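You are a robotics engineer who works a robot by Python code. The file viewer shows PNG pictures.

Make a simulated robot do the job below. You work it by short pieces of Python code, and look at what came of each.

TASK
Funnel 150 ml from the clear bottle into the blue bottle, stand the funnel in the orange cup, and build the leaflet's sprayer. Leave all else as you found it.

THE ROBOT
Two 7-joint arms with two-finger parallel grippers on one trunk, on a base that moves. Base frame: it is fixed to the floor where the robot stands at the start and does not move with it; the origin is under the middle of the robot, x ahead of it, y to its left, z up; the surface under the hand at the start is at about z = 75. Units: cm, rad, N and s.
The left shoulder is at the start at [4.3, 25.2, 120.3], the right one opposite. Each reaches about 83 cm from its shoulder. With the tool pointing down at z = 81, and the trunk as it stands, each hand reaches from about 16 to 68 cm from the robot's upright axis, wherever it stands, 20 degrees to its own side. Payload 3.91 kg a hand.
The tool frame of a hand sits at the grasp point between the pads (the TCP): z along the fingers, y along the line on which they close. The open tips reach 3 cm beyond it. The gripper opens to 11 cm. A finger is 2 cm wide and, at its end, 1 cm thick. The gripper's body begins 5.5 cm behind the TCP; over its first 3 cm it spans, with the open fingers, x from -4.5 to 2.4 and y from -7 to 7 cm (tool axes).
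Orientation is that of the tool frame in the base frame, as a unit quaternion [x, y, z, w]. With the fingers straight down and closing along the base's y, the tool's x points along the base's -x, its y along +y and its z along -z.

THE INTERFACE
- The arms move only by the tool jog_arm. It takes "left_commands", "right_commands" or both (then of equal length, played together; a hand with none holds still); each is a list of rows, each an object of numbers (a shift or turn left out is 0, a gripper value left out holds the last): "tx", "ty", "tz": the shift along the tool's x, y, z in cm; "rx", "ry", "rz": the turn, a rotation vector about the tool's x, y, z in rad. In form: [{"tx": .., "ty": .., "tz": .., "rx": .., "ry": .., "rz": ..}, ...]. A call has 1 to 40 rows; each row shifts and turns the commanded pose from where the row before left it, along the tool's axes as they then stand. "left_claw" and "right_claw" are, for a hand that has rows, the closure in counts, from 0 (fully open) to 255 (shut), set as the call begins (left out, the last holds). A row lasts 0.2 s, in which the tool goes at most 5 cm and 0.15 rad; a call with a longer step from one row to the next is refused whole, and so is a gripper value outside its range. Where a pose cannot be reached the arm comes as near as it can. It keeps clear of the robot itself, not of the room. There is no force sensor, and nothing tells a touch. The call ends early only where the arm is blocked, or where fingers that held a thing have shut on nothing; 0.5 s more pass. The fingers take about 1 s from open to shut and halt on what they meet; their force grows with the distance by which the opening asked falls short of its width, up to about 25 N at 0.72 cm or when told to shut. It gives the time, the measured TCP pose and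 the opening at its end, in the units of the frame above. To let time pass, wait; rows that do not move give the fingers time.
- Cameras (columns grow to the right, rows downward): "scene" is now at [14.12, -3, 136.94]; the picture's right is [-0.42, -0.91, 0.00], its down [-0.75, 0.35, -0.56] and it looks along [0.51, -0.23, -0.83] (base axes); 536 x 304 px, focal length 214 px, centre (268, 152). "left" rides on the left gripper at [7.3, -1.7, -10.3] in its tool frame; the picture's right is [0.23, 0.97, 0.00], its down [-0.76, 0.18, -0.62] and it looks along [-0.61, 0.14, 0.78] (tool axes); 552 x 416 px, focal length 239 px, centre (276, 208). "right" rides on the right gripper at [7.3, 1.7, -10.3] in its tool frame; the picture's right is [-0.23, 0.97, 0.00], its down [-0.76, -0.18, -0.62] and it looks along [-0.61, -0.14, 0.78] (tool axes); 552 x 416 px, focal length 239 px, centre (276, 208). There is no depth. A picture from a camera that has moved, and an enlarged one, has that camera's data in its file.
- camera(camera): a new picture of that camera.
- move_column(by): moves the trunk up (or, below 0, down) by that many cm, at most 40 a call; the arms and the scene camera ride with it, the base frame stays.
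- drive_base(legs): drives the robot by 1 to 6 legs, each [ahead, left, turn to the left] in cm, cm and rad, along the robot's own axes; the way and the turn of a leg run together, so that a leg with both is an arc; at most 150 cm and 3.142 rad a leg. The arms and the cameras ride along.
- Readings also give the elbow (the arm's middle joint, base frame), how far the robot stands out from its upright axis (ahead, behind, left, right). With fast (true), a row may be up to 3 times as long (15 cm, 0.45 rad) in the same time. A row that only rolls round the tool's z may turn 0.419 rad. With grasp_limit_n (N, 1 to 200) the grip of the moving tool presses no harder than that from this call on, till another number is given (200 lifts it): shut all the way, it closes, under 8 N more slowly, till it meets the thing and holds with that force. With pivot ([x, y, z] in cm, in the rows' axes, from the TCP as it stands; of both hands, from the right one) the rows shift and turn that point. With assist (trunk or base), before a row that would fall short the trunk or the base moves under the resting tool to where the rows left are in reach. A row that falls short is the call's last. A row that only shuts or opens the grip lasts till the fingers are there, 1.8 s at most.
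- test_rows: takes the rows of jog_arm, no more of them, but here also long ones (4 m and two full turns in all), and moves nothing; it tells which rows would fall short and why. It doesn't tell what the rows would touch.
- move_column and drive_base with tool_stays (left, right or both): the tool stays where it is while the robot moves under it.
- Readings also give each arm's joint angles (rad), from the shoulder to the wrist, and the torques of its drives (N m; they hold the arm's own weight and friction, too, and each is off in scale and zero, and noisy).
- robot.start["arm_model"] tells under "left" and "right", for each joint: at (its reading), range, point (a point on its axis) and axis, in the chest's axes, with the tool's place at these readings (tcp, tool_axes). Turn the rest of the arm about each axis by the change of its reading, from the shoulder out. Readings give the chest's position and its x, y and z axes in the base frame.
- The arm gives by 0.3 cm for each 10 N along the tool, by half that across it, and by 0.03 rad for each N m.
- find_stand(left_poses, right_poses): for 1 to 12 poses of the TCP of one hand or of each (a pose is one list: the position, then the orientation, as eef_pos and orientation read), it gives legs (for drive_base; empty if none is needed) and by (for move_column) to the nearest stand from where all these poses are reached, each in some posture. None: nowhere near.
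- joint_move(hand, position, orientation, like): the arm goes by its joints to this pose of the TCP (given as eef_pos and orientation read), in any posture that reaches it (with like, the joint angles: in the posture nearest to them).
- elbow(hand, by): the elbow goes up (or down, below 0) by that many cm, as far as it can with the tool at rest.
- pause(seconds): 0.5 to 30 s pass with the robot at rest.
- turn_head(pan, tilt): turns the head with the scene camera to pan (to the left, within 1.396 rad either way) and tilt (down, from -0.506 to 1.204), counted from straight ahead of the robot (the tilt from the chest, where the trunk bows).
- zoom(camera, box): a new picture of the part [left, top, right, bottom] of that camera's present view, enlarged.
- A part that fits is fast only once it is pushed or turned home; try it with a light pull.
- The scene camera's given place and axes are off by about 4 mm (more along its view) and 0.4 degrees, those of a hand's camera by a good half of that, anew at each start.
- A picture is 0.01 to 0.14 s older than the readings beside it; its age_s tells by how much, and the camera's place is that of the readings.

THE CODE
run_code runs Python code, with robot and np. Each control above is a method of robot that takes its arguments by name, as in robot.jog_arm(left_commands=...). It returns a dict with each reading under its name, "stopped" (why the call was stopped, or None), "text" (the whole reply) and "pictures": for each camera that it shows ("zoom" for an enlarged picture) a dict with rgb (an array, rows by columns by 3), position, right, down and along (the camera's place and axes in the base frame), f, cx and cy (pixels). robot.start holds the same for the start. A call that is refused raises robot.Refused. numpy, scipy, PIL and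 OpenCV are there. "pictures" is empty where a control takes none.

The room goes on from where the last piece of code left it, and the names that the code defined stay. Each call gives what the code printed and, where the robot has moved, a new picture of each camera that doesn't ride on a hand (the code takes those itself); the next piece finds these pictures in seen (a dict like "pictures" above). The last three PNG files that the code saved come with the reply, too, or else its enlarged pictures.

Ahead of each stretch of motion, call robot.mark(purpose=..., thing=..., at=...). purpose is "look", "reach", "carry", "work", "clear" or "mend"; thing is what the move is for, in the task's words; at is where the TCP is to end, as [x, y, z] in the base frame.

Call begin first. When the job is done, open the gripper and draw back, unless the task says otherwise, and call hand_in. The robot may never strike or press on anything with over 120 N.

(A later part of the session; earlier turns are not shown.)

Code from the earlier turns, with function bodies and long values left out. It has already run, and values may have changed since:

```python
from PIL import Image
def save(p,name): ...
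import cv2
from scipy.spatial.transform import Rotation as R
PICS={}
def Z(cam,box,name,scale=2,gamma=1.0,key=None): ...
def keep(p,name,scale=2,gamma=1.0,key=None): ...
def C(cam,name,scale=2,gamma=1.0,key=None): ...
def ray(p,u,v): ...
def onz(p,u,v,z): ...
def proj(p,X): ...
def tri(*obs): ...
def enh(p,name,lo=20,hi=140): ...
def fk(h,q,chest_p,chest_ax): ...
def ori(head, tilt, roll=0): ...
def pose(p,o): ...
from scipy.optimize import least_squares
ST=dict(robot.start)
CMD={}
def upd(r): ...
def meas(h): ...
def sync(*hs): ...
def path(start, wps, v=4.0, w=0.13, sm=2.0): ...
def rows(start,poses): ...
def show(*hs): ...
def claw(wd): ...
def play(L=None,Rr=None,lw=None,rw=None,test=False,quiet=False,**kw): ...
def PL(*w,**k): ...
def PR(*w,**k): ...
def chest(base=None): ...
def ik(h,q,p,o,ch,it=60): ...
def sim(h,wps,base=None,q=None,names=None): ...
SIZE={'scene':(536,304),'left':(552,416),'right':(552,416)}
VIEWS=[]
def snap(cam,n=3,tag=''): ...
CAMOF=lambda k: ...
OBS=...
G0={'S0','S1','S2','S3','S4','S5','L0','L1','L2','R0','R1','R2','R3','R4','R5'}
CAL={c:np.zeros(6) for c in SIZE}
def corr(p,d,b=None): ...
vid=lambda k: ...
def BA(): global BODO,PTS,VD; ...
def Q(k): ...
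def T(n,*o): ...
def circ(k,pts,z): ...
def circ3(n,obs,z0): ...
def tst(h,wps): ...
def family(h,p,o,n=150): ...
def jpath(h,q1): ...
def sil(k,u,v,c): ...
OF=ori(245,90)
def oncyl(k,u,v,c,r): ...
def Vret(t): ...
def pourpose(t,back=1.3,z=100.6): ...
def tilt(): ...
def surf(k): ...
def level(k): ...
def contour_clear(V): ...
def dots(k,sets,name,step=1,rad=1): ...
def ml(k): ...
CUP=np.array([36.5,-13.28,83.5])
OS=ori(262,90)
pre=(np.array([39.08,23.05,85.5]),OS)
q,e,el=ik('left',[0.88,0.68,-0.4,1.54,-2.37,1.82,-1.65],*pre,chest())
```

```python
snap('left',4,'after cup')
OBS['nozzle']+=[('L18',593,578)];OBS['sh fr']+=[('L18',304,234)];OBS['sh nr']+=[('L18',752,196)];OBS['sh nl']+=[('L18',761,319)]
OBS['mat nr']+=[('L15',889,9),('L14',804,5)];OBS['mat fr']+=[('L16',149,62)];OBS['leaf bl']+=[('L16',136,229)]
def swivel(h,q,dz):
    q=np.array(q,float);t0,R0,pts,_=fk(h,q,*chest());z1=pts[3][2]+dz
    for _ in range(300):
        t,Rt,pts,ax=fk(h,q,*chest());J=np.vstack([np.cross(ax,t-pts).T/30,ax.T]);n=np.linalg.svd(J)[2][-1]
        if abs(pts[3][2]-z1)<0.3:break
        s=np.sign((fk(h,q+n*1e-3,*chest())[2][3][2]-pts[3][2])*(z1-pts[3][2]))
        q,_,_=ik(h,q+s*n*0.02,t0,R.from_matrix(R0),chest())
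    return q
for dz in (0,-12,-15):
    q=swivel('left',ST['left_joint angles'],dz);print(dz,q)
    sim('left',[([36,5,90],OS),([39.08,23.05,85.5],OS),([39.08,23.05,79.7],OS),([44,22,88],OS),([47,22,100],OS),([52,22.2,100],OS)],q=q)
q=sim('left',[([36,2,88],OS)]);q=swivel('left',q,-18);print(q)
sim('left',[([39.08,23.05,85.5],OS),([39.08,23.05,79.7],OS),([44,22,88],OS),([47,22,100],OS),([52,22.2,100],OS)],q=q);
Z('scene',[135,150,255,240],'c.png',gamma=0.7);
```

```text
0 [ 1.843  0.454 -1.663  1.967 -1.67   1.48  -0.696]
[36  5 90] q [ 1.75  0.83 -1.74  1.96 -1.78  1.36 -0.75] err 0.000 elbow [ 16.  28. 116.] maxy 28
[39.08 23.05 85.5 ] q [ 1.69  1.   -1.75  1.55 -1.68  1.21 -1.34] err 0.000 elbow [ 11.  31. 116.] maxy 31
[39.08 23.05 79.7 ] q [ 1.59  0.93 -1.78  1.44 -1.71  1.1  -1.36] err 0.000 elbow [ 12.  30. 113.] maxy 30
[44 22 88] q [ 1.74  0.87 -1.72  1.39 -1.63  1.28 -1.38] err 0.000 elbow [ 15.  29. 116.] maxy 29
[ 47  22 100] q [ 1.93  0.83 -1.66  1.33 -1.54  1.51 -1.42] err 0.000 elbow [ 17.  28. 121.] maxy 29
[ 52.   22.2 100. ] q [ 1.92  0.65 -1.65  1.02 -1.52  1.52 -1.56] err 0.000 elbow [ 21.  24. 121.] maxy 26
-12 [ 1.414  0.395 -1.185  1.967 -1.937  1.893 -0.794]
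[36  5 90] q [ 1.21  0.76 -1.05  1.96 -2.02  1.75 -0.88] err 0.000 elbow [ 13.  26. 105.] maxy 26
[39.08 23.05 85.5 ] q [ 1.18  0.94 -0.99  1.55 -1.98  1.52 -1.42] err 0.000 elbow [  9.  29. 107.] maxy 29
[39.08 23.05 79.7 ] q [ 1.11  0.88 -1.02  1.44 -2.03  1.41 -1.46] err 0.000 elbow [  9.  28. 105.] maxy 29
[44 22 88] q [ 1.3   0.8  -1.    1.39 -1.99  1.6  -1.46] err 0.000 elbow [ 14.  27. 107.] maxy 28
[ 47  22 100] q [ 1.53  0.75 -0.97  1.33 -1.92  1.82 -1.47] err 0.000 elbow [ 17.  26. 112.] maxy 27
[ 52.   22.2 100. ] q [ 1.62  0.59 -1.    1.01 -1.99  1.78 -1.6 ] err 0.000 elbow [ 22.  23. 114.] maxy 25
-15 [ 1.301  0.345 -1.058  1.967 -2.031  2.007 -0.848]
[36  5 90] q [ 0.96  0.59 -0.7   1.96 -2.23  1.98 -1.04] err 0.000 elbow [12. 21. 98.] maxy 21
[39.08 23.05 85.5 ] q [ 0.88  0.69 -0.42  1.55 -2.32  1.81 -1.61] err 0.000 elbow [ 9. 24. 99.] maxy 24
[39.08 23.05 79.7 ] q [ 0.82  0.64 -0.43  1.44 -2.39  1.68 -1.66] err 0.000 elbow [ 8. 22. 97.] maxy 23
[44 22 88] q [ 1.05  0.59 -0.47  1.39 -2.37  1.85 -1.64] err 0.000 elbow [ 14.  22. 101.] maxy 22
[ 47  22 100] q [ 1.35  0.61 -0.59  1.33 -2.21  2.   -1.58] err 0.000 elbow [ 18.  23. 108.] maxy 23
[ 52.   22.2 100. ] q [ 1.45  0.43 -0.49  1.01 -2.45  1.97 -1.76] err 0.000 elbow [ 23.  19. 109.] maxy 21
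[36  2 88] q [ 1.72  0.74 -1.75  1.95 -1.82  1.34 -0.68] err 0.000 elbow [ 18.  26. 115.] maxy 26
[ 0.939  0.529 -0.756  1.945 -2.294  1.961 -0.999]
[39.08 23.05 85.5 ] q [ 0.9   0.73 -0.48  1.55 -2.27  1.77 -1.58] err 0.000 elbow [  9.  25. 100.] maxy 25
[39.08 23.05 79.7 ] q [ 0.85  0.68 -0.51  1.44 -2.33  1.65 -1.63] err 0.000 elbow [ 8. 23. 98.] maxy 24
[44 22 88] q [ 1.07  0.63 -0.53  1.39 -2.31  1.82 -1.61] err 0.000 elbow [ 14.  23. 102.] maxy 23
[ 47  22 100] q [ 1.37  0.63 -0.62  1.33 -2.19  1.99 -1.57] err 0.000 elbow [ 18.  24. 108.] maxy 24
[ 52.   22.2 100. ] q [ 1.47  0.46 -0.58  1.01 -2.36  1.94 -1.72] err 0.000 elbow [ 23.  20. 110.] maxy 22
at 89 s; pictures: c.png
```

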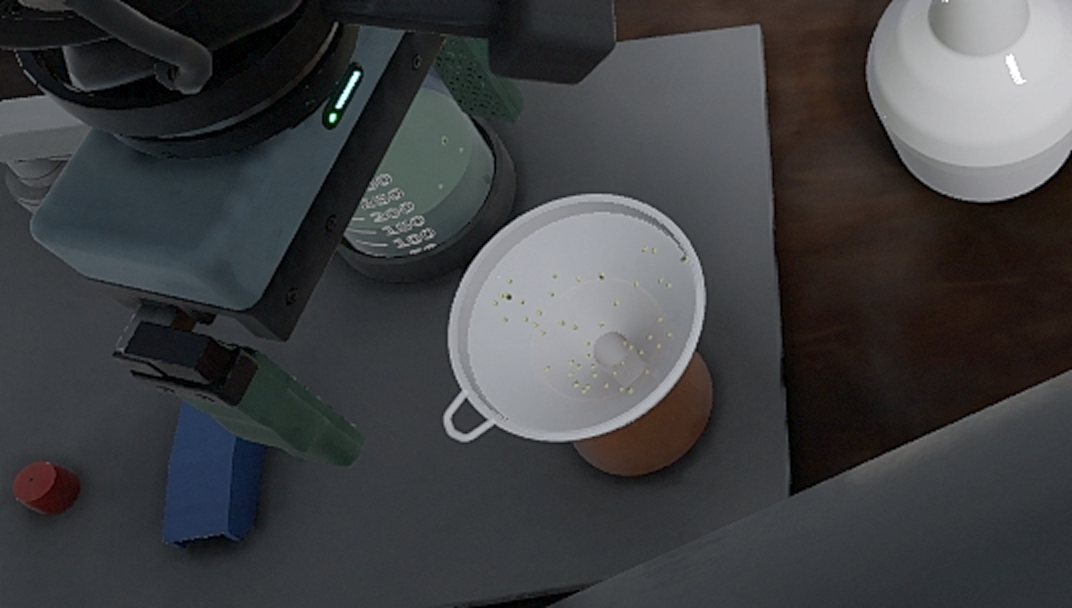

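```python
b=np.array([-1.54,-25.01,0]);Rb=R.from_euler('z',0.21)
def sag(k,u,v,y=0):
    o,d=ray(Q(k),u,v);o=Rb.inv().apply(o-b);d=Rb.inv().apply(d);return o+d*(y-o[1])/d[1]
for u,v in [(465,455),(580,460),(890,460),(1100,465)]: print('trunk front',sag('L9',u,v))
for z in (10,20,30): print('base corner',Rb.inv().apply(onz(Q('L16'),732,62,z)-b))
B2=(0.3,-29.5,0.32)
q=sim('left',[([36,5,90],OS),([39.08,23.05,85.5],OS),([39.08,23.05,79.7],OS),([44,22,88],OS),([47,22,100],OS),([52,22.2,100],OS),([38.6,16.6,88],OS),([48.6,-4,102],OS),([38.2,10.6,90],OS)],B2)
```

```text
trunk front [22.157  0.    67.111]
trunk front [20.495  0.    70.184]
trunk front [16.554  0.    76.143]
trunk front [14.61   0.    79.489]
base corner [11.368 15.326 10.   ]
base corner [13.979 13.76  20.   ]
base corner [16.591 12.195 30.   ]
[36  5 90] q [ 1.76  0.81 -1.73  1.9  -1.76  1.35 -0.91] err 0.000 elbow [ 13.  24. 116.] maxy 24
[39.08 23.05 85.5 ] q [ 1.69  0.9  -1.73  1.39 -1.65  1.23 -1.51] err 0.000 elbow [ 10.  26. 115.] maxy 26
[39.08 23.05 79.7 ] q [ 1.59  0.83 -1.75  1.27 -1.66  1.12 -1.55] err 0.000 elbow [ 11.  24. 112.] maxy 25
[44 22 88] q [ 1.73  0.76 -1.71  1.22 -1.6   1.29 -1.56] err 0.000 elbow [ 14.  24. 116.] maxy 24
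[ 47  22 100] q [ 1.92  0.71 -1.65  1.15 -1.53  1.51 -1.59] err 0.000 elbow [ 16.  23. 121.] maxy 24
[ 52.   22.2 100. ] q [ 1.91  0.5  -1.65  0.77 -1.52  1.52 -1.75] err 0.000 elbow [ 21.  18. 120.] maxy 21
[38.6 16.6 88. ] q [ 1.74  0.89 -1.74  1.6  -1.68  1.28 -1.29] err 0.000 elbow [ 11.  26. 116.] maxy 26
[ 48.6  -4.  102. ] q [ 1.95  0.37 -1.62  1.44 -1.52  1.54 -0.97] err 0.000 elbow [ 24.  15. 122.] maxy 25
[38.2 10.6 90. ] q [ 1.78  0.85 -1.74  1.75 -1.7   1.33 -1.11] err 0.000 elbow [ 12.  25. 117.] maxy 25
at 89 s; pictures: none, as the robot has not moved
```

```python
a,l,_=Rb.inv().apply([-0.45,-6,0])
robot.mark(purpose='reach',thing='strainer',at=[39.08,23.05,79.7])
r=upd(robot.drive_base(legs=[[float(a),float(l),0]],tool_stays='left'));print(r['stopped'],ST['robot x, y, heading'],ST['time_s']);show();sync('right')
W=[([36.5,3,92],OS),([39.08,23.05,86],OS),([39.08,23.05,83.8],OS,2)]
sim('left',W+[([39.08,23.05,79.7],OS),([44,22,88],OS),([47,22,100],OS),([52,22.2,100],OS)])
tst('left',W+[([39.08,23.05,79.7],OS),([44,22,88],OS),([47,22,100],OS),([52,22.2,100],OS),([52,22.2,95],OS)])
play(L=PL(*W),lw=3.6);print(ST['stands out'])
C('left','a.png',key='L19',gamma=0.6);Z('left',[215,95,335,190],'b.png',key='L20',gamma=0.55);
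```

```text
None [-1.84, -30.87, 0.211] 91.0
left [ 36.13 -10.11  96.19] err [ 0.13 -0.11  0.19] rot [ 0.    -0.004 -0.001] grip 11.01 elbow [21.43, 16.7, 118.58]
  q [1.857, 0.613, -1.681, 1.993, -1.665, 1.461, -0.829] tau [17.48, 2.01, 6.29, 0.93, 0.07, -0.13, -0.14]
right [ 56.45 -70.68  90.93] err [-0.55 -6.18 -0.07] rot [ 0.004 -0.002 -0.002] grip 8.54 elbow [10.79, -82.36, 102.27]
  q [0.03, 1.004, -0.099, 1.84, 2.353, 0.497, 1.799] tau [6.12, 11.52, 7.22, 4.51, -0.48, 0.26, 0.04]
[36.5  3.  92. ] q [ 1.8   0.91 -1.72  1.93 -1.72  1.37 -0.88] err 0.000 elbow [ 14.  23. 117.] maxy 23
[39.08 23.05 86.  ] q [ 1.7   1.02 -1.74  1.39 -1.62  1.22 -1.54] err 0.000 elbow [ 10.  25. 116.] maxy 25
[39.08 23.05 83.8 ] q [ 1.66  1.   -1.75  1.35 -1.62  1.17 -1.55] err 0.000 elbow [ 11.  25. 115.] maxy 25
[39.08 23.05 79.7 ] q [ 1.58  0.95 -1.76  1.26 -1.62  1.09 -1.58] err 0.000 elbow [ 12.  24. 113.] maxy 24
[44 22 88] q [ 1.73  0.88 -1.72  1.21 -1.58  1.28 -1.58] err 0.000 elbow [ 14.  23. 116.] maxy 24
[ 47  22 100] q [ 1.93  0.84 -1.67  1.14 -1.52  1.51 -1.61] err 0.000 elbow [ 16.  22. 121.] maxy 23
[ 52.   22.2 100. ] q [ 1.91  0.62 -1.66  0.77 -1.51  1.52 -1.78] err 0.000 elbow [ 22.  17. 120.] maxy 20
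left every row is in reach
t 93.8 rows 12
left [39.33 22.97 83.98] err [ 0.25 -0.08  0.18] rot [-0.002 -0.004  0.002] grip 6.79 elbow [10.59, 24.11, 114.65]
  q [1.628, 0.993, -1.702, 1.335, -1.635, 1.185, -1.555] tau [17.34, 5.07, 5.56, 0.33, 0.12, -0.23, -0.22]
[57.7, 28.0, 58.1, 60.6]
at 94 s; pictures: scene, a.png, b.png
```

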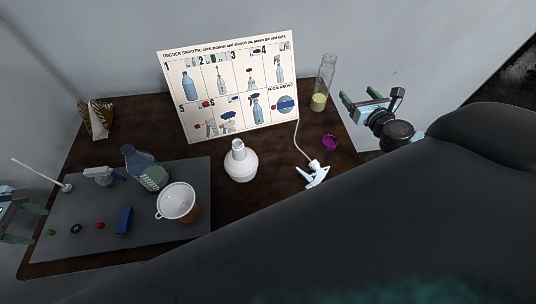

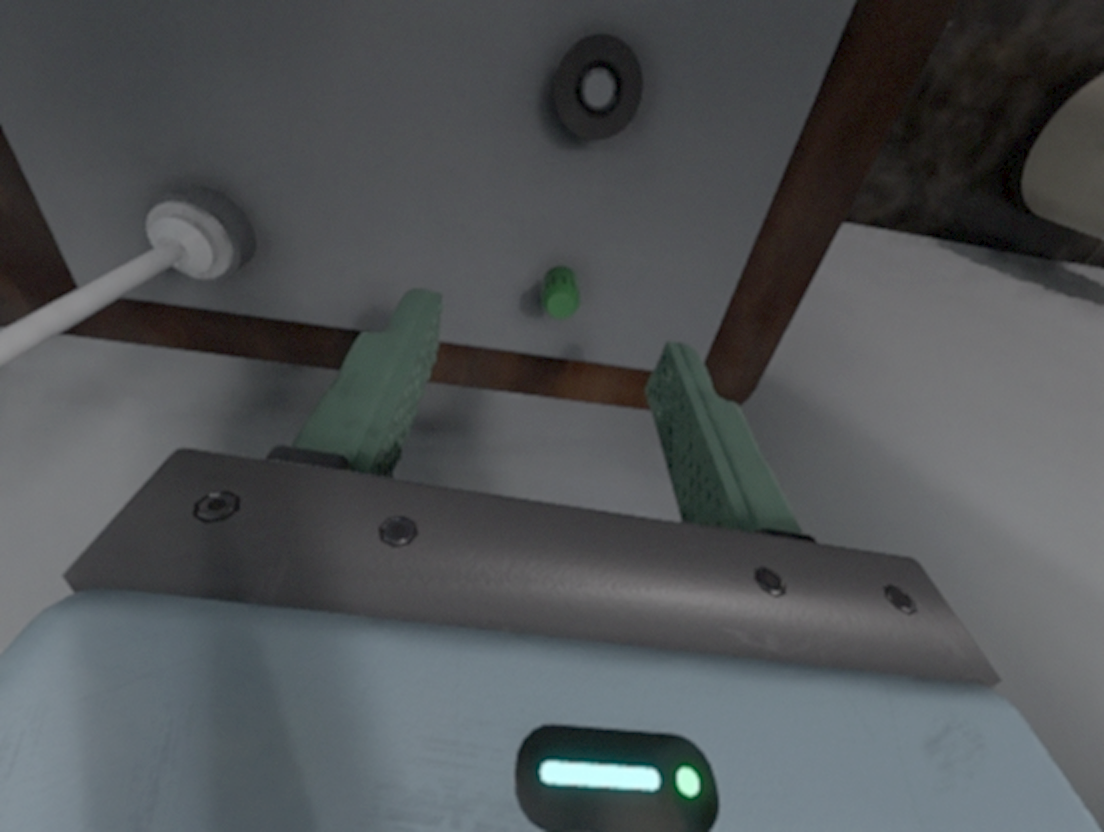

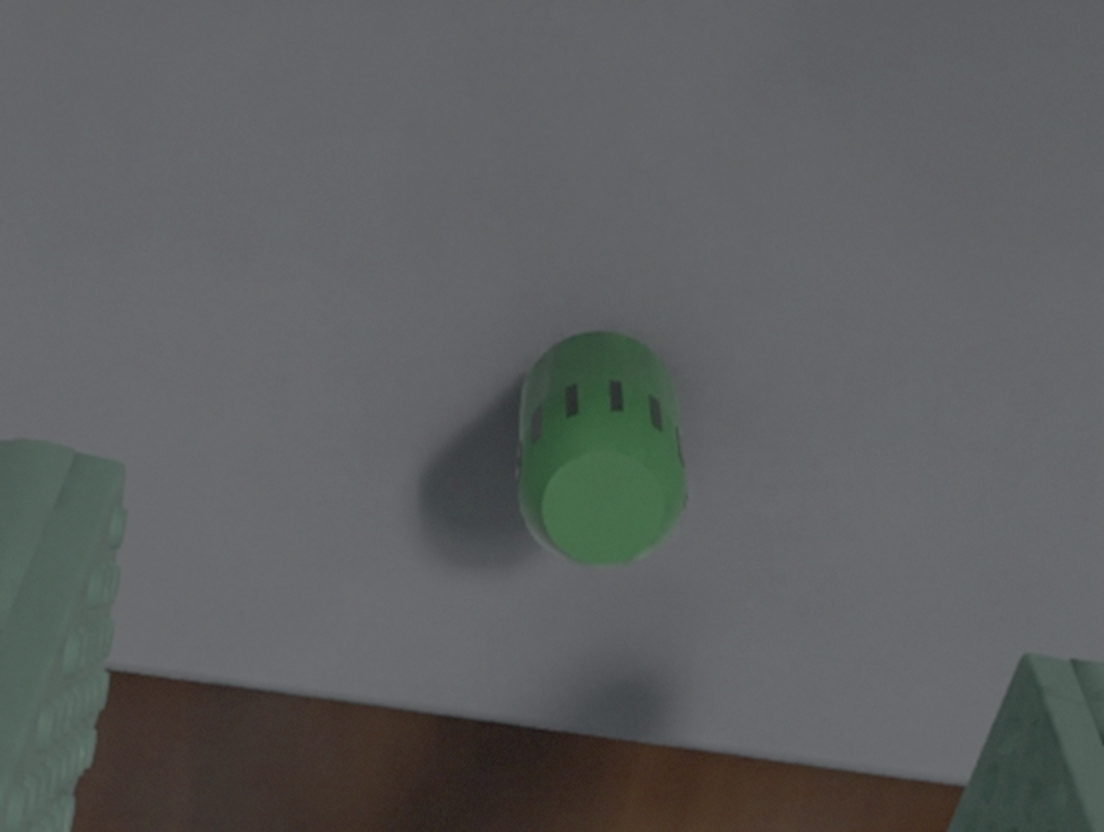

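```python
robot.mark(purpose='look',thing='sprayer parts',at=[39.08,23.05,83.8])
r=upd(robot.turn_head(pan=0.6,tilt=0.5));show('left')
snap('left',4,'pre strainer');snap('scene',4,'head2')
Z('left',[215,95,335,190],None,key='L20',gamma=0.55)
Z('left',[250,5,350,85],'a.png',key='L21',gamma=0.55);Z('left',[0,80,140,190],'b.png',key='L22',gamma=0.6)
def ZA(cam,X,half,name,**k):
    p=C(cam,None,scale=1);u,v=proj(corr(p,CAL[cam]),X);W,H=SIZE[cam];hw=half;hv=half*H/W
    u=np.clip(u,hw,W-hw);v=np.clip(v,hv,H-hv)
    return Z(cam,[u-hw,v-hv,u+hw,v+hv],name,**k)
ZA('scene',[43,19,79],45,'c.png',key='S28',gamma=0.55);
```

```text
left [39.34 22.98 83.95] err [ 0.26 -0.07  0.15] rot [-0.002 -0.004 -0.   ] grip 3.79 elbow [10.59, 24.11, 114.65]
  q [1.627, 0.993, -1.702, 1.333, -1.635, 1.185, -1.557] tau [17.21, 5.34, 5.6, 0.41, 0.09, -0.15, -0.2]
at 96 s; pictures: scene, a.png, b.png, c.png
```

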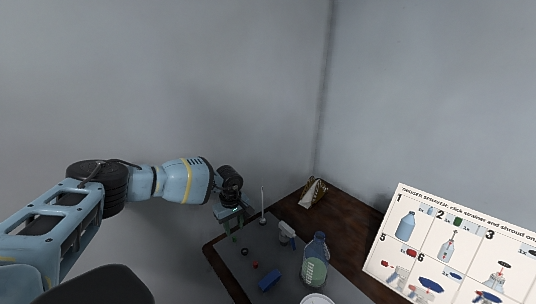

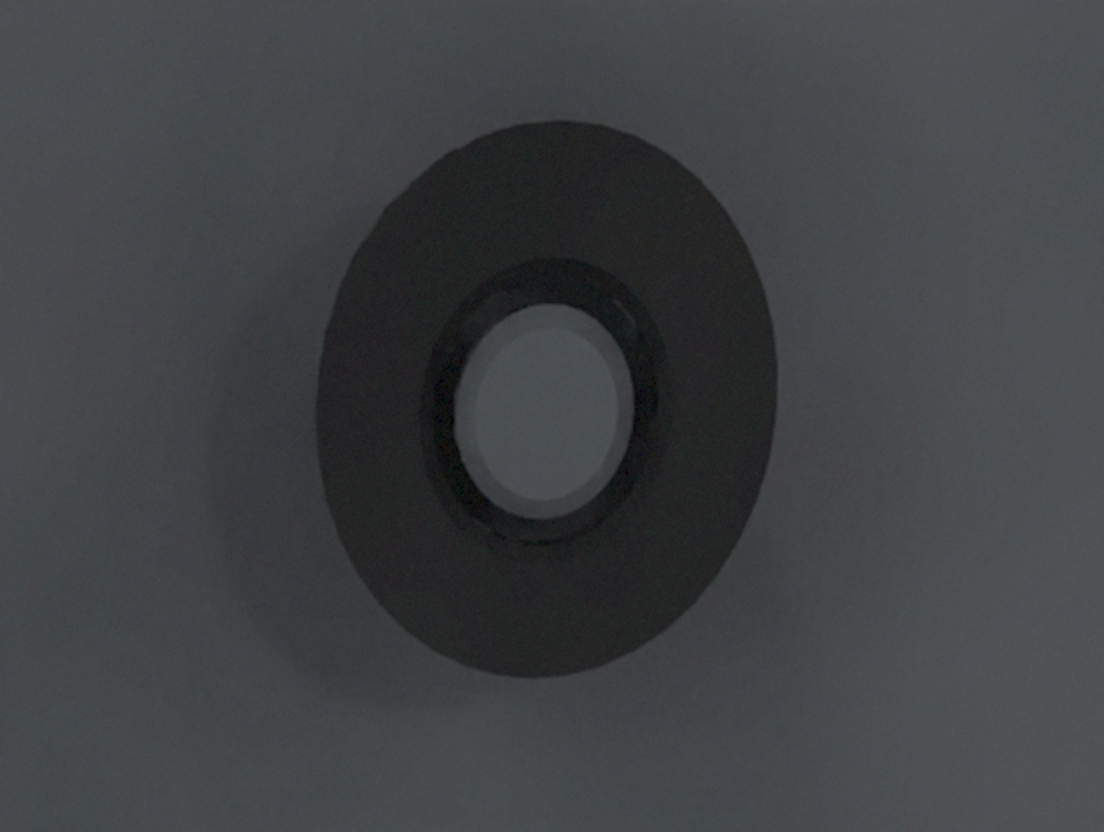

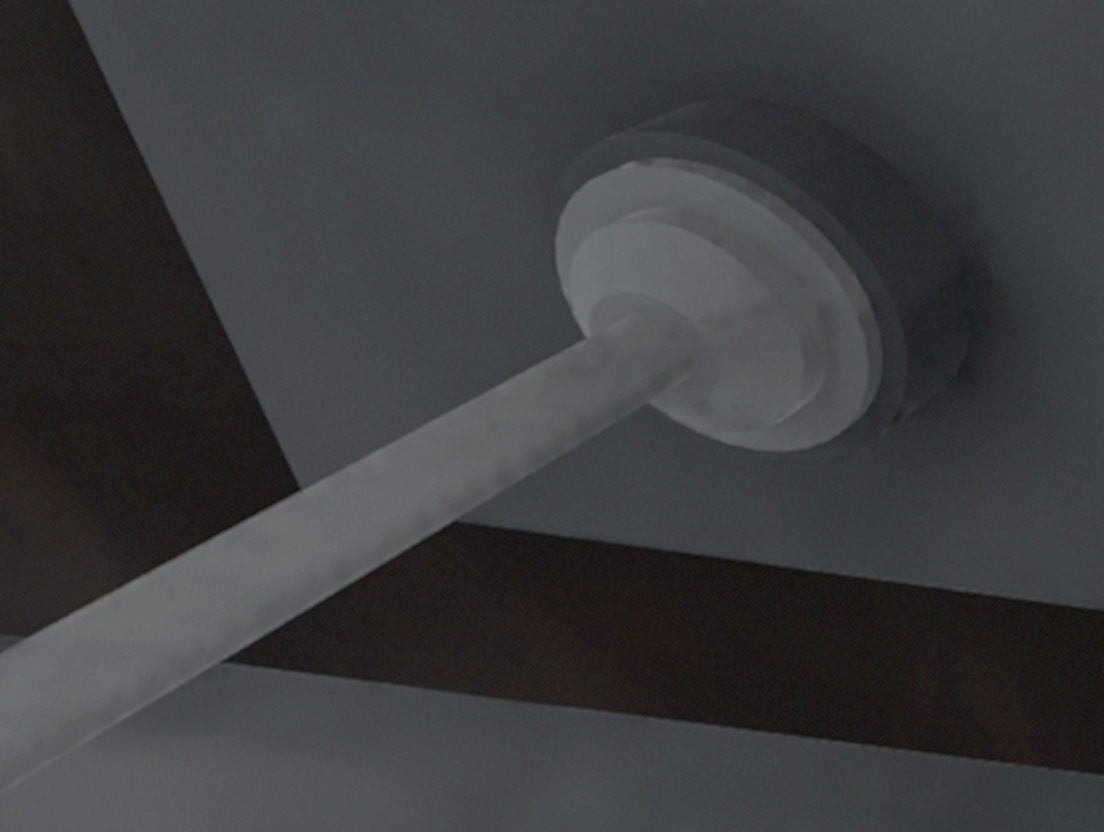

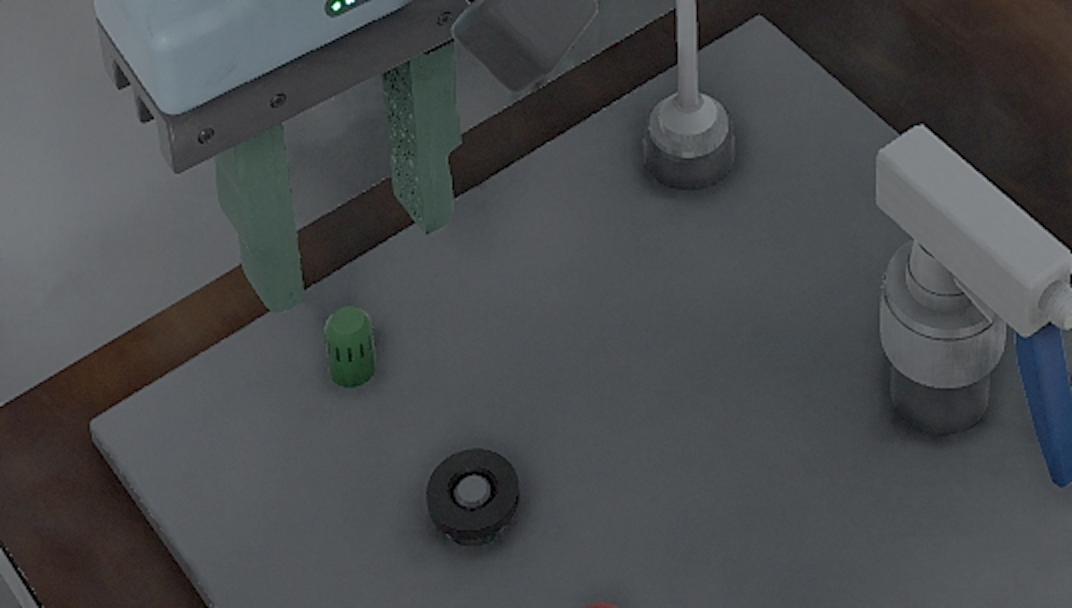

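```python
OBS['strainer']+=[('L20',604,509),('S28',348,321)];OBS['peg']+=[('L21',546,413),('S28',472,488)]
OBS['mat fl']+=[('S28',760,15)];OBS['mat nl']+=[('S28',90,425)]
def crop(vi,X,half,key,scale=4,gamma=0.6):
    V=VIEWS[vi];best=None
    for t in V['tiles']:
        u,v=proj(corr(t,CAL[V['cam']]),X);H,W=t['rgb'].shape[:2];m=min(u,W-u,v,H-v)
        if best is None or m>best[0]: best=(m,t,u,v)
    m,t,u,v=best;H,W=t['rgb'].shape[:2];u0=int(np.clip(u-half,0,W-2*half));v0=int(np.clip(v-half,0,H-2*half))
    p=dict(t);p['rgb']=t['rgb'][v0:v0+2*half,u0:u0+2*half];p['cx']-=u0;p['cy']-=v0
    return keep(p,None,scale,gamma,key)['rgb']
print([(i,v['cam'],v['tag']) for i,v in enumerate(VIEWS)])
wi=[i for i,v in enumerate(VIEWS) if v['tag']=='wait'][0]
nm=['tube top','strainer','peg','nozzle','mat fl','mat nl']
ims=[crop(wi,PTS[n],45,'Lw%d'%i) for i,n in enumerate(nm)]
Image.fromarray(np.vstack([np.hstack(ims[:3]),np.hstack(ims[3:])])).save('a.png')
ZA('scene',[52,22,88],45,'b.png',key='S29',gamma=0.55);Z('left',[215,115,335,210],'c.png',key='L23',gamma=0.55);
```

```text
[(0, 'scene', 'start'), (1, 'left', 'start'), (2, 'right', 'start'), (3, 'scene', 'base'), (4, 'left', 'base'), (5, 'right', 'base'), (6, 'right', 'pre bottle'), (7, 'left', 'pre funnel'), (8, 'left', 'wait'), (9, 'left', 'after cup'), (10, 'left', 'pre strainer'), (11, 'scene', 'head2')]
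at 96 s; pictures: a.png, b.png, c.png
```

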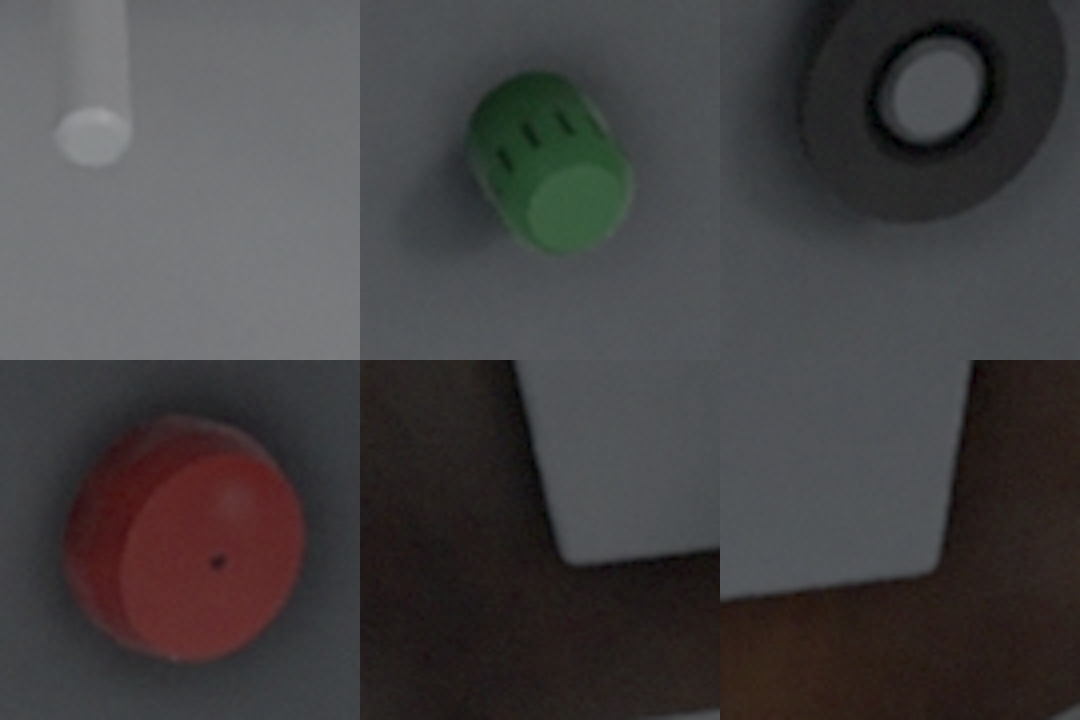

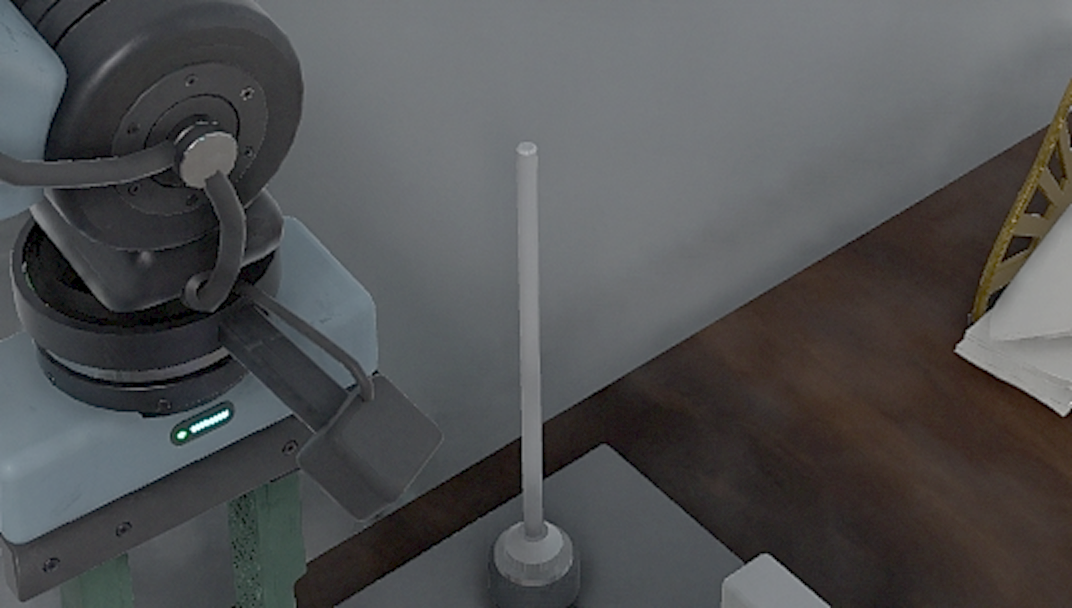

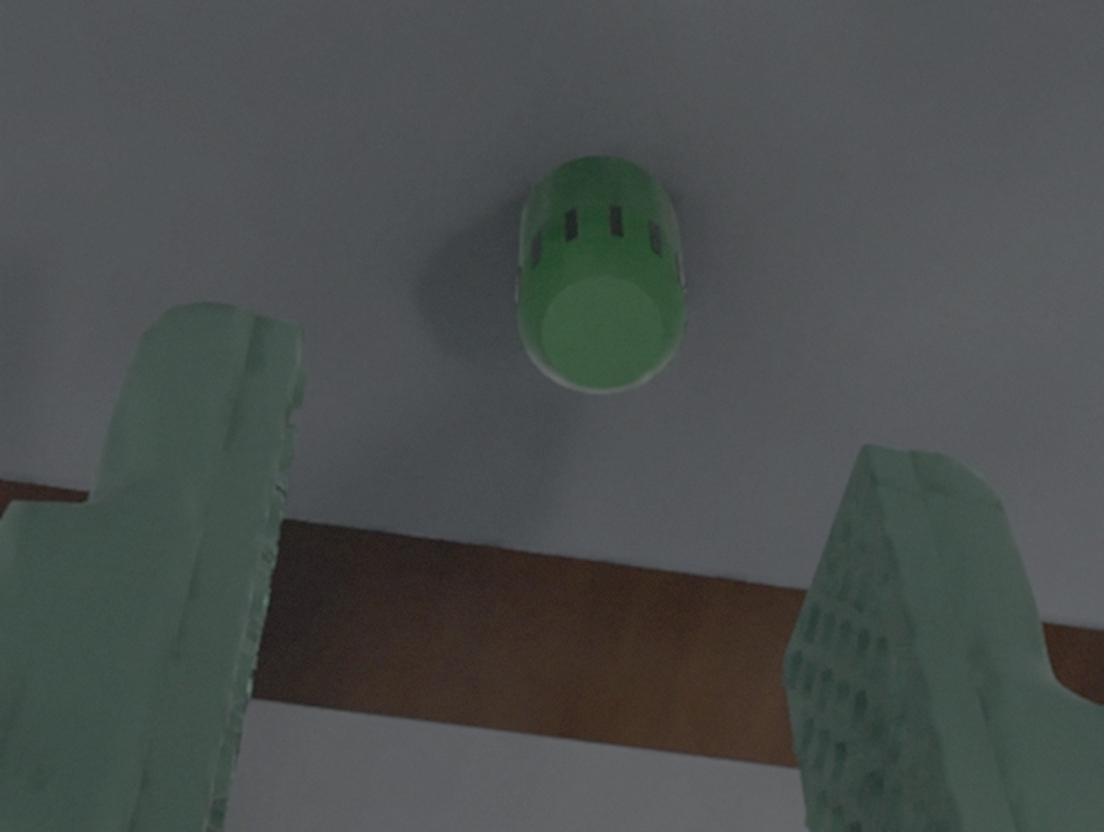

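```python
OBS['strainer']=[o for o in OBS['strainer'] if o[0]!='L20']+[('L23',603,334),('Lw1',216,208)]
OBS['tube top']+=[('Lw0',93,138),('S29',526,148)];OBS['peg']+=[('Lw2',216,91)];OBS['nozzle']+=[('Lw3',218,202)];OBS['mat fl']+=[('Lw4',205,205),('S29',604,444)];OBS['mat nl']+=[('Lw5',218,211)]
BA()
for n in PTS: print(n,PTS[n])
def toolcam(k,h='left'):
    # the picture's camera in the tool frame (reading noise cancels)
    q=corr(PICS[k],CAL[h]);p,o=meas(h);q=dict(q);q['position']=o.inv().apply(q['position']-p)
    for a in('right','down','along'): q[a]=o.inv().apply(q[a])
    return q
tc=toolcam('L23');print(tc['position'],tc['along'])
for u,v in [(301,326),(866,446),(783,672)]: print(onz(tc,u,v,3))
p,o=meas('left');print('strainer in tool',onz(tc,603,334,p[2]-PTS['strainer'][2]),VD[vid('L23')])
c=PTS['strainer'][:2];print(sil('L23',518,300,c),sil('L23',686,300,c),circ('L23',[(535,188),(565,163),(600,155),(640,168),(668,196)],75.95))
```

```text
scene [ 0.258 -0.075  0.152] [-5.699 -0.759  1.85 ] sd [0.134 0.158 0.139] [2.083 1.994 1.591]
left [-0.03  -0.13   0.001] [1.539 3.354 4.462] sd [0.078 0.103 0.137] [1.561 1.698 1.662]
right [-0.191  0.036 -0.071] [-0.009 -1.544 -1.157] sd [0.126 0.126 0.143] [2.165 2.143 1.82 ]
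odo [-0.001 -0.075 -0.   ] rms 0.4755990955317359 2.1632660599101428
tube top [51.801 22.071 94.104]
mat fl [57.984 25.175 75.91 ]
mat fr [ 54.719 -20.571  75.903]
nozzle [37.983 10.573 77.984]
peg [38.412 16.503 77.326]
strainer [38.851 23.015 78.148]
sh fr [41.219  2.096 77.814]
sh fl [41.333  4.577 77.941]
sh nr [34.038  2.685 78.04 ]
sh nl [34.209  5.046 78.187]
leaf bl [ 61.77  -13.547  75.653]
leaf br [ 64.514 -55.163  75.808]
frame br [ 64.936 -54.33   76.213]
wtube [ 55.27  -50.92   86.262]
mat nr [ 28.978 -18.854  75.862]
mat nl [32.143 26.954 75.929]
head bf [51.964 12.207 84.909]
head bn [50.27  12.283 84.936]
pic sh a [ 67.226 -53.732  80.061]
pic sh b [ 68.296 -53.623  82.155]
throat [ 47.122 -30.628  90.588]
[  7.406  -1.663 -10.273] [-0.605  0.145  0.783]
[ 0.898 -1.894  3.   ]
[0.893 2.154 3.   ]
[-1.105  2.148  3.   ]
strainer in tool [0.018 0.506 5.802] [ 0.007 -0.007  0.019  0.     0.     0.   ]
(np.float64(77.57), -0.72) (np.float64(77.71), 0.71) (array([38.858, 23.055,  0.705]), 0.009)
at 96 s; pictures: none, as the robot has not moved
```

```python
def rawtool(k,h='left'):
    q=dict(PICS[k]);p,o=meas(h);q['position']=o.inv().apply(q['position']-p)
    for a in('right','down','along'): q[a]=o.inv().apply(q[a])
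    return q
FING={'left':(rawtool('L23'),[(301,326),(866,446),(783,672)])}
def BA(show_=True):
    global PTS,VD,BODO
    names=list(OBS);vs=sorted({vid(k) for n in names for k,_,_ in OBS[n]});cs=list(SIZE);ks={k for n in names for k,_,_ in OBS[n]}
    X0=np.array([tri(*[(PICS[k],u,v) for k,u,v in OBS[n]])[0] for n in names]);vi={k:vs.index(vid(k)) for k in ks}
    def un(x): return x[:18].reshape(3,6),x[18:21],x[21:21+6*len(vs)].reshape(-1,6),x[21+6*len(vs):].reshape(-1,3)
    def f(x):
        c,b,vd,X=un(x);res=[]
        Qq={k:corr(PICS[k],c[cs.index(CAMOF(k))]+vd[vi[k]],b if k in G0 else None) for k in ks}
        for n,Xi in zip(names,X):
            for k,u,v in OBS[n]: res+=list((proj(Qq[k],Xi)-[u+.5,v+.5])/(1.5 if n in('nozzle','peg','tube top','strainer') or n[:2] in('pi','fr') else 3.))
        res+=list((c/(np.array([.3,.3,.45,.006,.006,.006])*np.array([[1],[.55],[.55]]))).ravel())+list(b/[.05,.05,.001])+list((vd/[.06,.06,.06,.0012,.0012,.0012]).ravel())
        mz=np.array([X[i,2] for i,n in enumerate(names) if n.startswith('mat')]);res+=list((mz-mz.mean())/0.05)
        for h,(q,px) in FING.items():
            qq=corr(q,c[cs.index(h)]);a,b_,d=[onz(qq,u+.5,v+.5,3) for u,v in px];res+=[(a[1]+b_[1])/2/.025,(b_[0]+d[0])/2/.04]
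        return np.array(res)
    s=least_squares(f,np.r_[np.zeros(21+6*len(vs)),X0.ravel()],loss='soft_l1',f_scale=2,x_scale='jac')
    c,BODO,vd,X=un(s.x)
    for i,k in enumerate(cs): CAL[k]=c[i];print(k,c[i][:3],c[i][3:]*1000)
    PTS=dict(zip(names,X));VD=dict(zip(vs,vd));print('rms',np.sqrt((s.fun**2).mean()),np.abs(s.fun).max())
BA();print({n:PTS[n] for n in('tube top','strainer','peg','nozzle','mat nl')})
tc=toolcam('L23');p,o=meas('left');d=onz(tc,603,334,p[2]-PTS['strainer'][2]);print(d)
BIAS={'left':np.array([0.12,-0.08,0.15]),'right':np.zeros(3)}
g=np.r_[(p+o.apply(d))[:2],79.75]-BIAS['left'];print(g)
robot.mark(purpose='reach',thing='strainer',at=g.tolist())
play(L=PL((g+[0,0,2.2],OS,2),(g,OS,1.5),sm=1.5),lw=3,grasp_limit_n=25)
Z('left',[215,135,335,230],'a.png',key='L24',gamma=0.55);ZA('scene',[43,19,79],45,'c.png',gamma=0.55);
```

```text
scene [ 0.262 -0.069  0.27 ] [-6.372  0.091  2.349]
left [-0.125 -0.264  0.102] [0.782 3.131 5.207]
right [-0.236  0.005  0.039] [ 0.389 -2.335 -0.697]
rms 0.46492880455292146 2.1241376376539356
{'tube top': array([51.881, 22.028, 93.969]), 'strainer': array([38.933, 22.989, 78.004]), 'peg': array([38.49 , 16.48 , 77.179]), 'nozzle': array([38.057, 10.547, 77.837]), 'mat nl': array([32.217, 26.955, 75.755])}
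[0.03  0.405 5.946]
[38.84  23.076 79.6  ]
t 97.2 rows 4
left [39.16 23.04 79.57] err [ 0.32  -0.036 -0.03 ] rot [-0.002 -0.004 -0.   ] grip 3.03 elbow [11.51, 23.63, 112.83]
  q [1.574, 0.948, -1.745, 1.258, -1.625, 1.091, -1.578] tau [16.89, 5.57, 5.06, 0.63, -0.02, -0.23, -0.12]
at 97 s; pictures: scene, a.png, c.png
```

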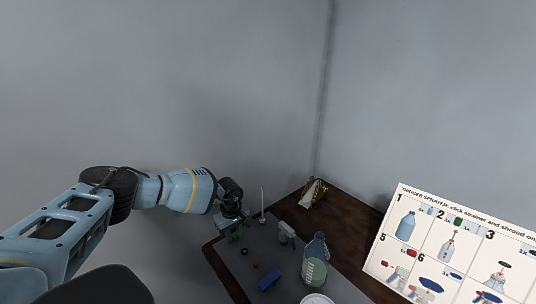

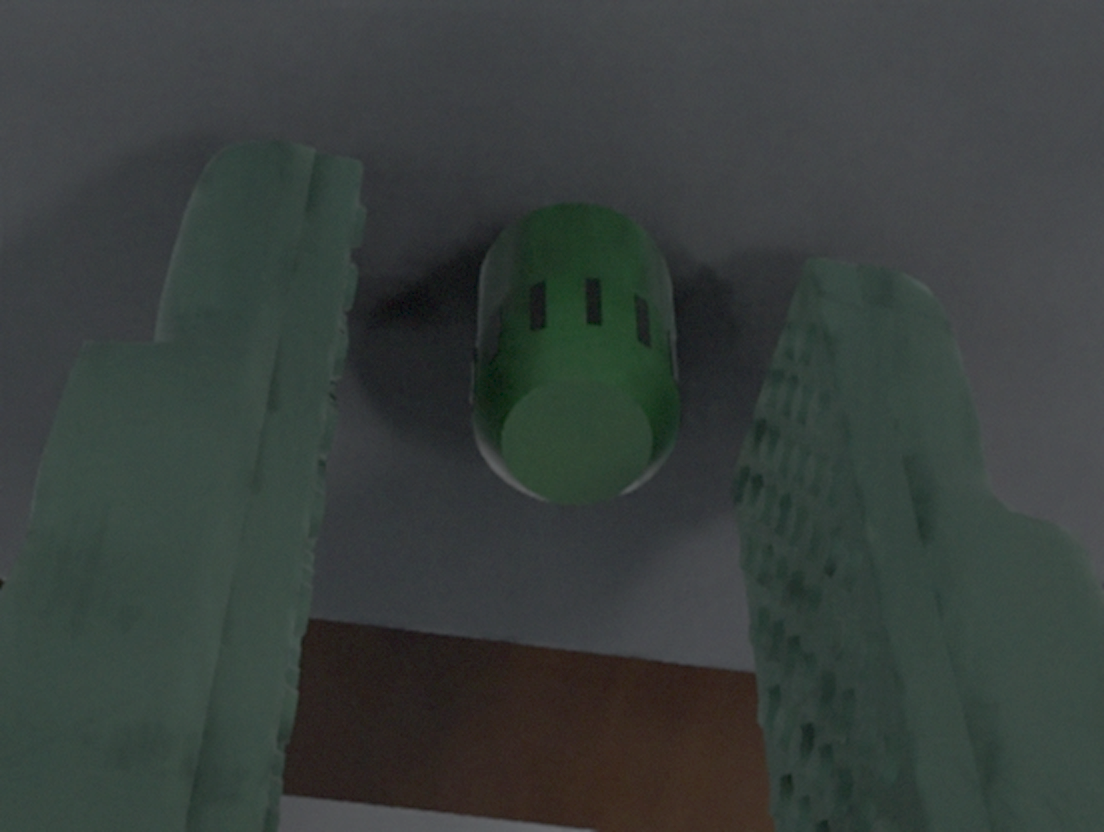

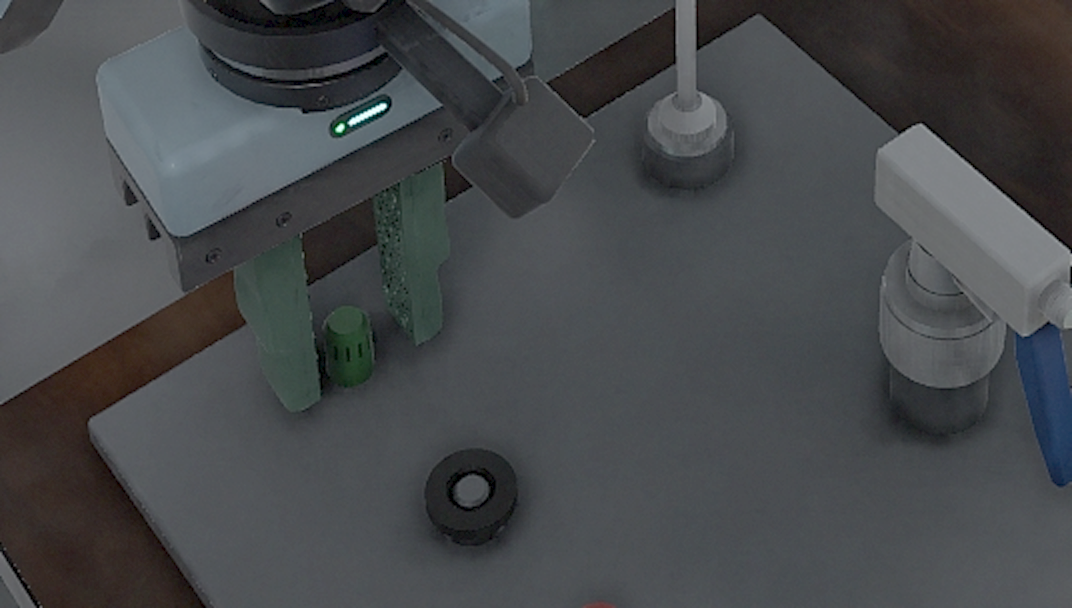

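```python
tc=toolcam('L24');p,o=meas('left');d=onz(tc,577,442,p[2]-PTS['strainer'][2]);print(d)
OBS['strainer']+=[('L24',577,442)]
g=CMD['left'][0]+OS.apply([0,d[1],0])
play(L=[(g,OS)],lw=0,grasp_limit_n=25)
assert 1.0<ST['left_grip_width']<1.5
Z('left',[215,135,335,230],'a.png',key='L25',gamma=0.55);ZG=ST['left_eef_pos'][2]
TT=PTS['tube top'].copy()
robot.mark(purpose='carry',thing='strainer to the dip tube',at=[TT[0],TT[1],98.7])
t=np.r_[TT[:2],98.9]-BIAS['left']
play(L=PL((g+[0,0,3],OS,2),([42,22.8,92],OS),([46,22.4,100.5],OS),(t+[0,0,1.7],OS,2.5),(t,OS,1.2)))
Z('left',[215,105,335,200],'b.png',key='L26',gamma=0.55);ZA('scene',[52,22,95],45,'c.png',key='S30',gamma=0.55);
```

```text
[0.069 0.281 1.566]
t 98.0 rows 1
left [38.76 23.   79.59] err [ 0.199 -0.115 -0.01 ] rot [-0.002 -0.004 -0.   ] grip 1.31 elbow [11.41, 23.72, 113.08]
  q [1.574, 0.956, -1.747, 1.271, -1.628, 1.089, -1.574] tau [17.14, 5.75, 5.18, 0.33, 0.07, -0.11, -0.21]
t 101.1 rows 13
left [52.03 21.85 98.91] err [ 0.269 -0.258  0.16 ] rot [-0.002 -0.004 -0.   ] grip 1.31 elbow [21.46, 17.28, 119.73]
  q [1.883, 0.621, -1.634, 0.773, -1.527, 1.506, -1.768] tau [22.05, 1.94, 3.91, -0.3, 0.11, -0.24, -0.25]
at 101 s; pictures: scene, a.png, b.png, c.png
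```

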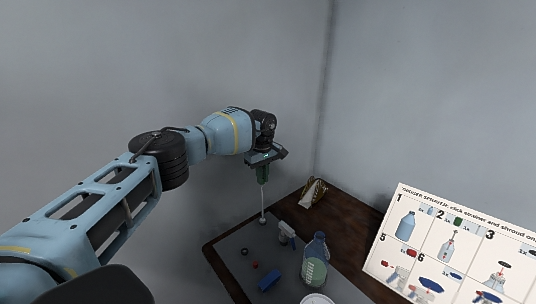

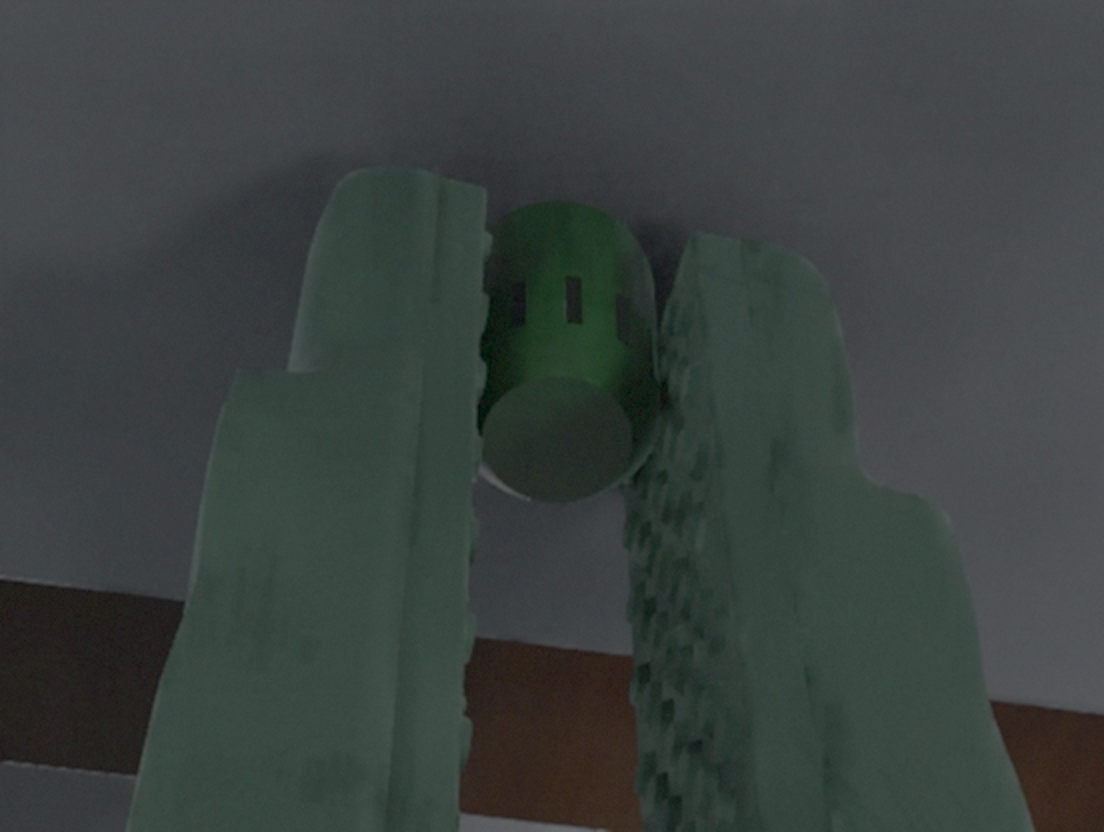

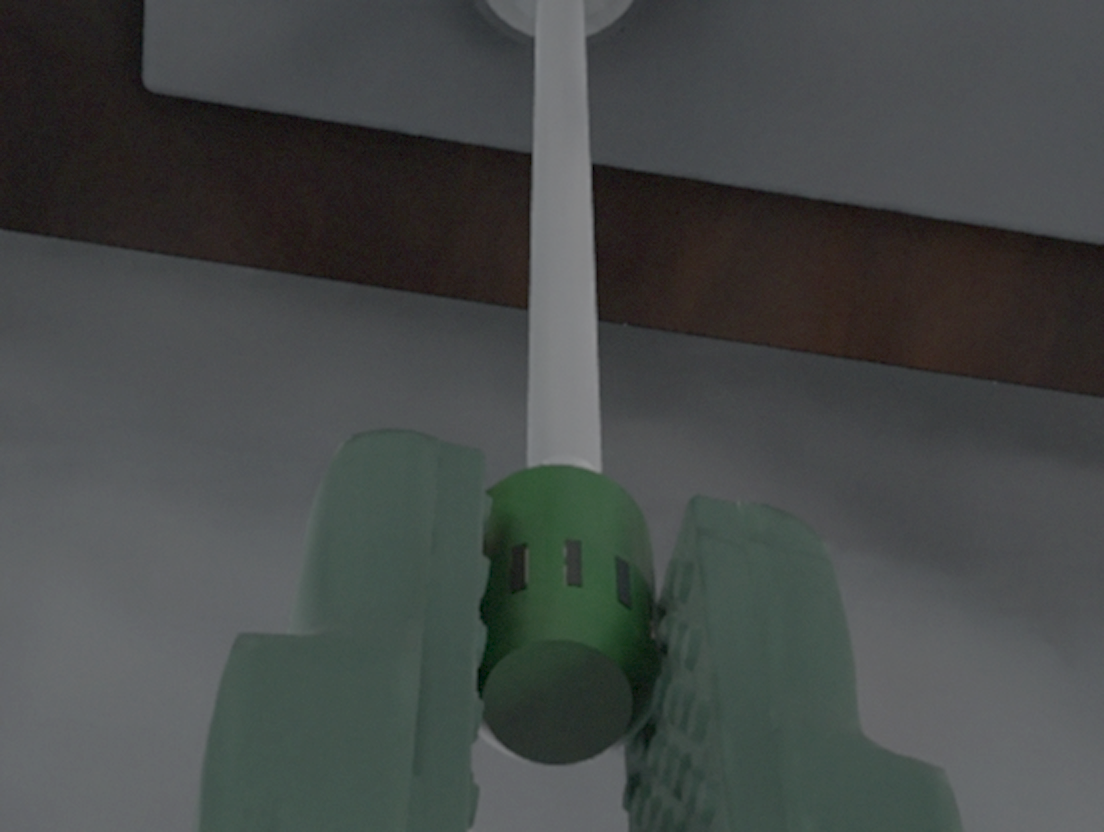

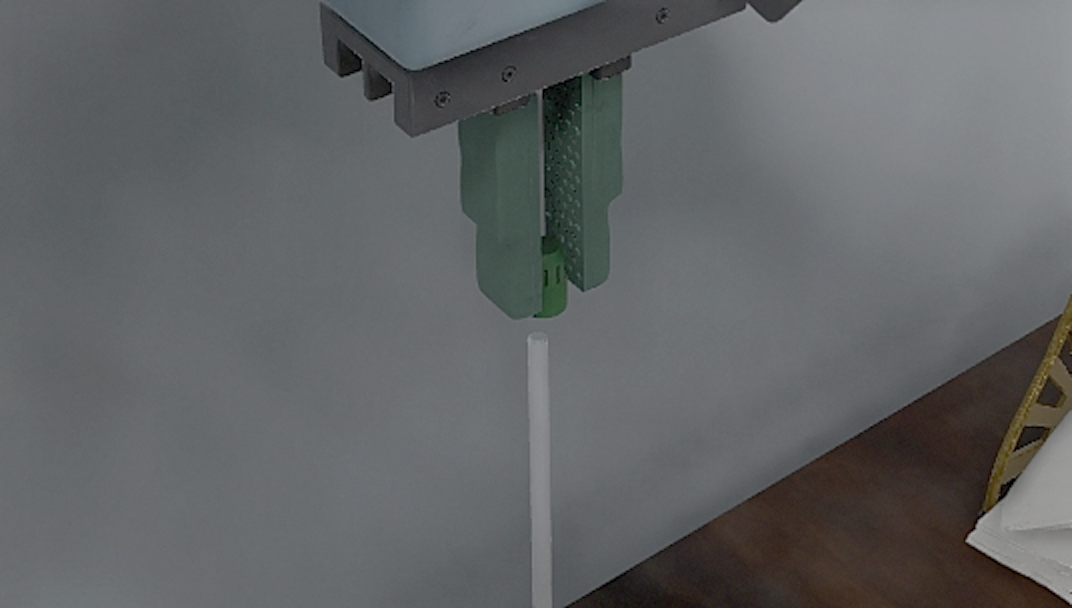

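```python
def lat(k,u,v,c):
    o,d=ray(Q(k),u,v);n=np.array([-d[1],d[0]]);n/=np.linalg.norm(n);return n,float(n@(o[:2]-c[:2]))
def xy(c,*obs):
    # obs: (key,u,v,shift): shift = distance from that ray to the axis, to the camera's left positive
    A=[];b=[]
    for k,u,v,s in obs:
        n,x=lat(k,u,v,c);A.append(n);b.append(x+s)
    return c[:2]+np.linalg.lstsq(np.array(A),np.array(b),rcond=None)[0]
tube=xy(TT,('L26',564,470,0),('S30',538,345,0));st=xy(TT,('L26',557,701,0),('S30',567,300,0.71))
print(tube,st,tube-st)
p,o=meas('left')
print('by heights: strainer',onz(Q('L26'),557,701,p[2]-1.58),'tube',circ('L26',[(527,472),(545,460),(564,456),(585,461),(601,474)],93.95),sil('L26',527,460,TT[:2]),sil('L26',601,460,TT[:2]))
print('gap',oncyl('S30',545,318,st,0.71),sil('S30',538,338,tube))
e=onz(Q('L26'),564,457,93.93);dv=e[:2]-Q('L26')['position'][:2];print(e[:2]+0.32*dv/np.linalg.norm(dv))
a=PICS['S30']['rgb'][220:380,460:620];Image.fromarray(cv2.resize(a,None,fx=5,fy=5,interpolation=cv2.INTER_CUBIC)).save('a.png')
Z('left',[240,80,320,170],'b.png',key='L27',gamma=0.6);
```

```text
[51.925 22.06 ] [51.994 21.892] [-0.069  0.168]
by heights: strainer [51.992 21.915 97.33 ] tube (array([51.92 , 22.182,  0.367]), 0.003) (np.float64(93.6), -0.34) (np.float64(93.6), 0.25)
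gap [51.563 21.327 95.279] (np.float64(93.94), -0.0)
[51.916 22.151]
at 101 s; pictures: a.png, b.png
```

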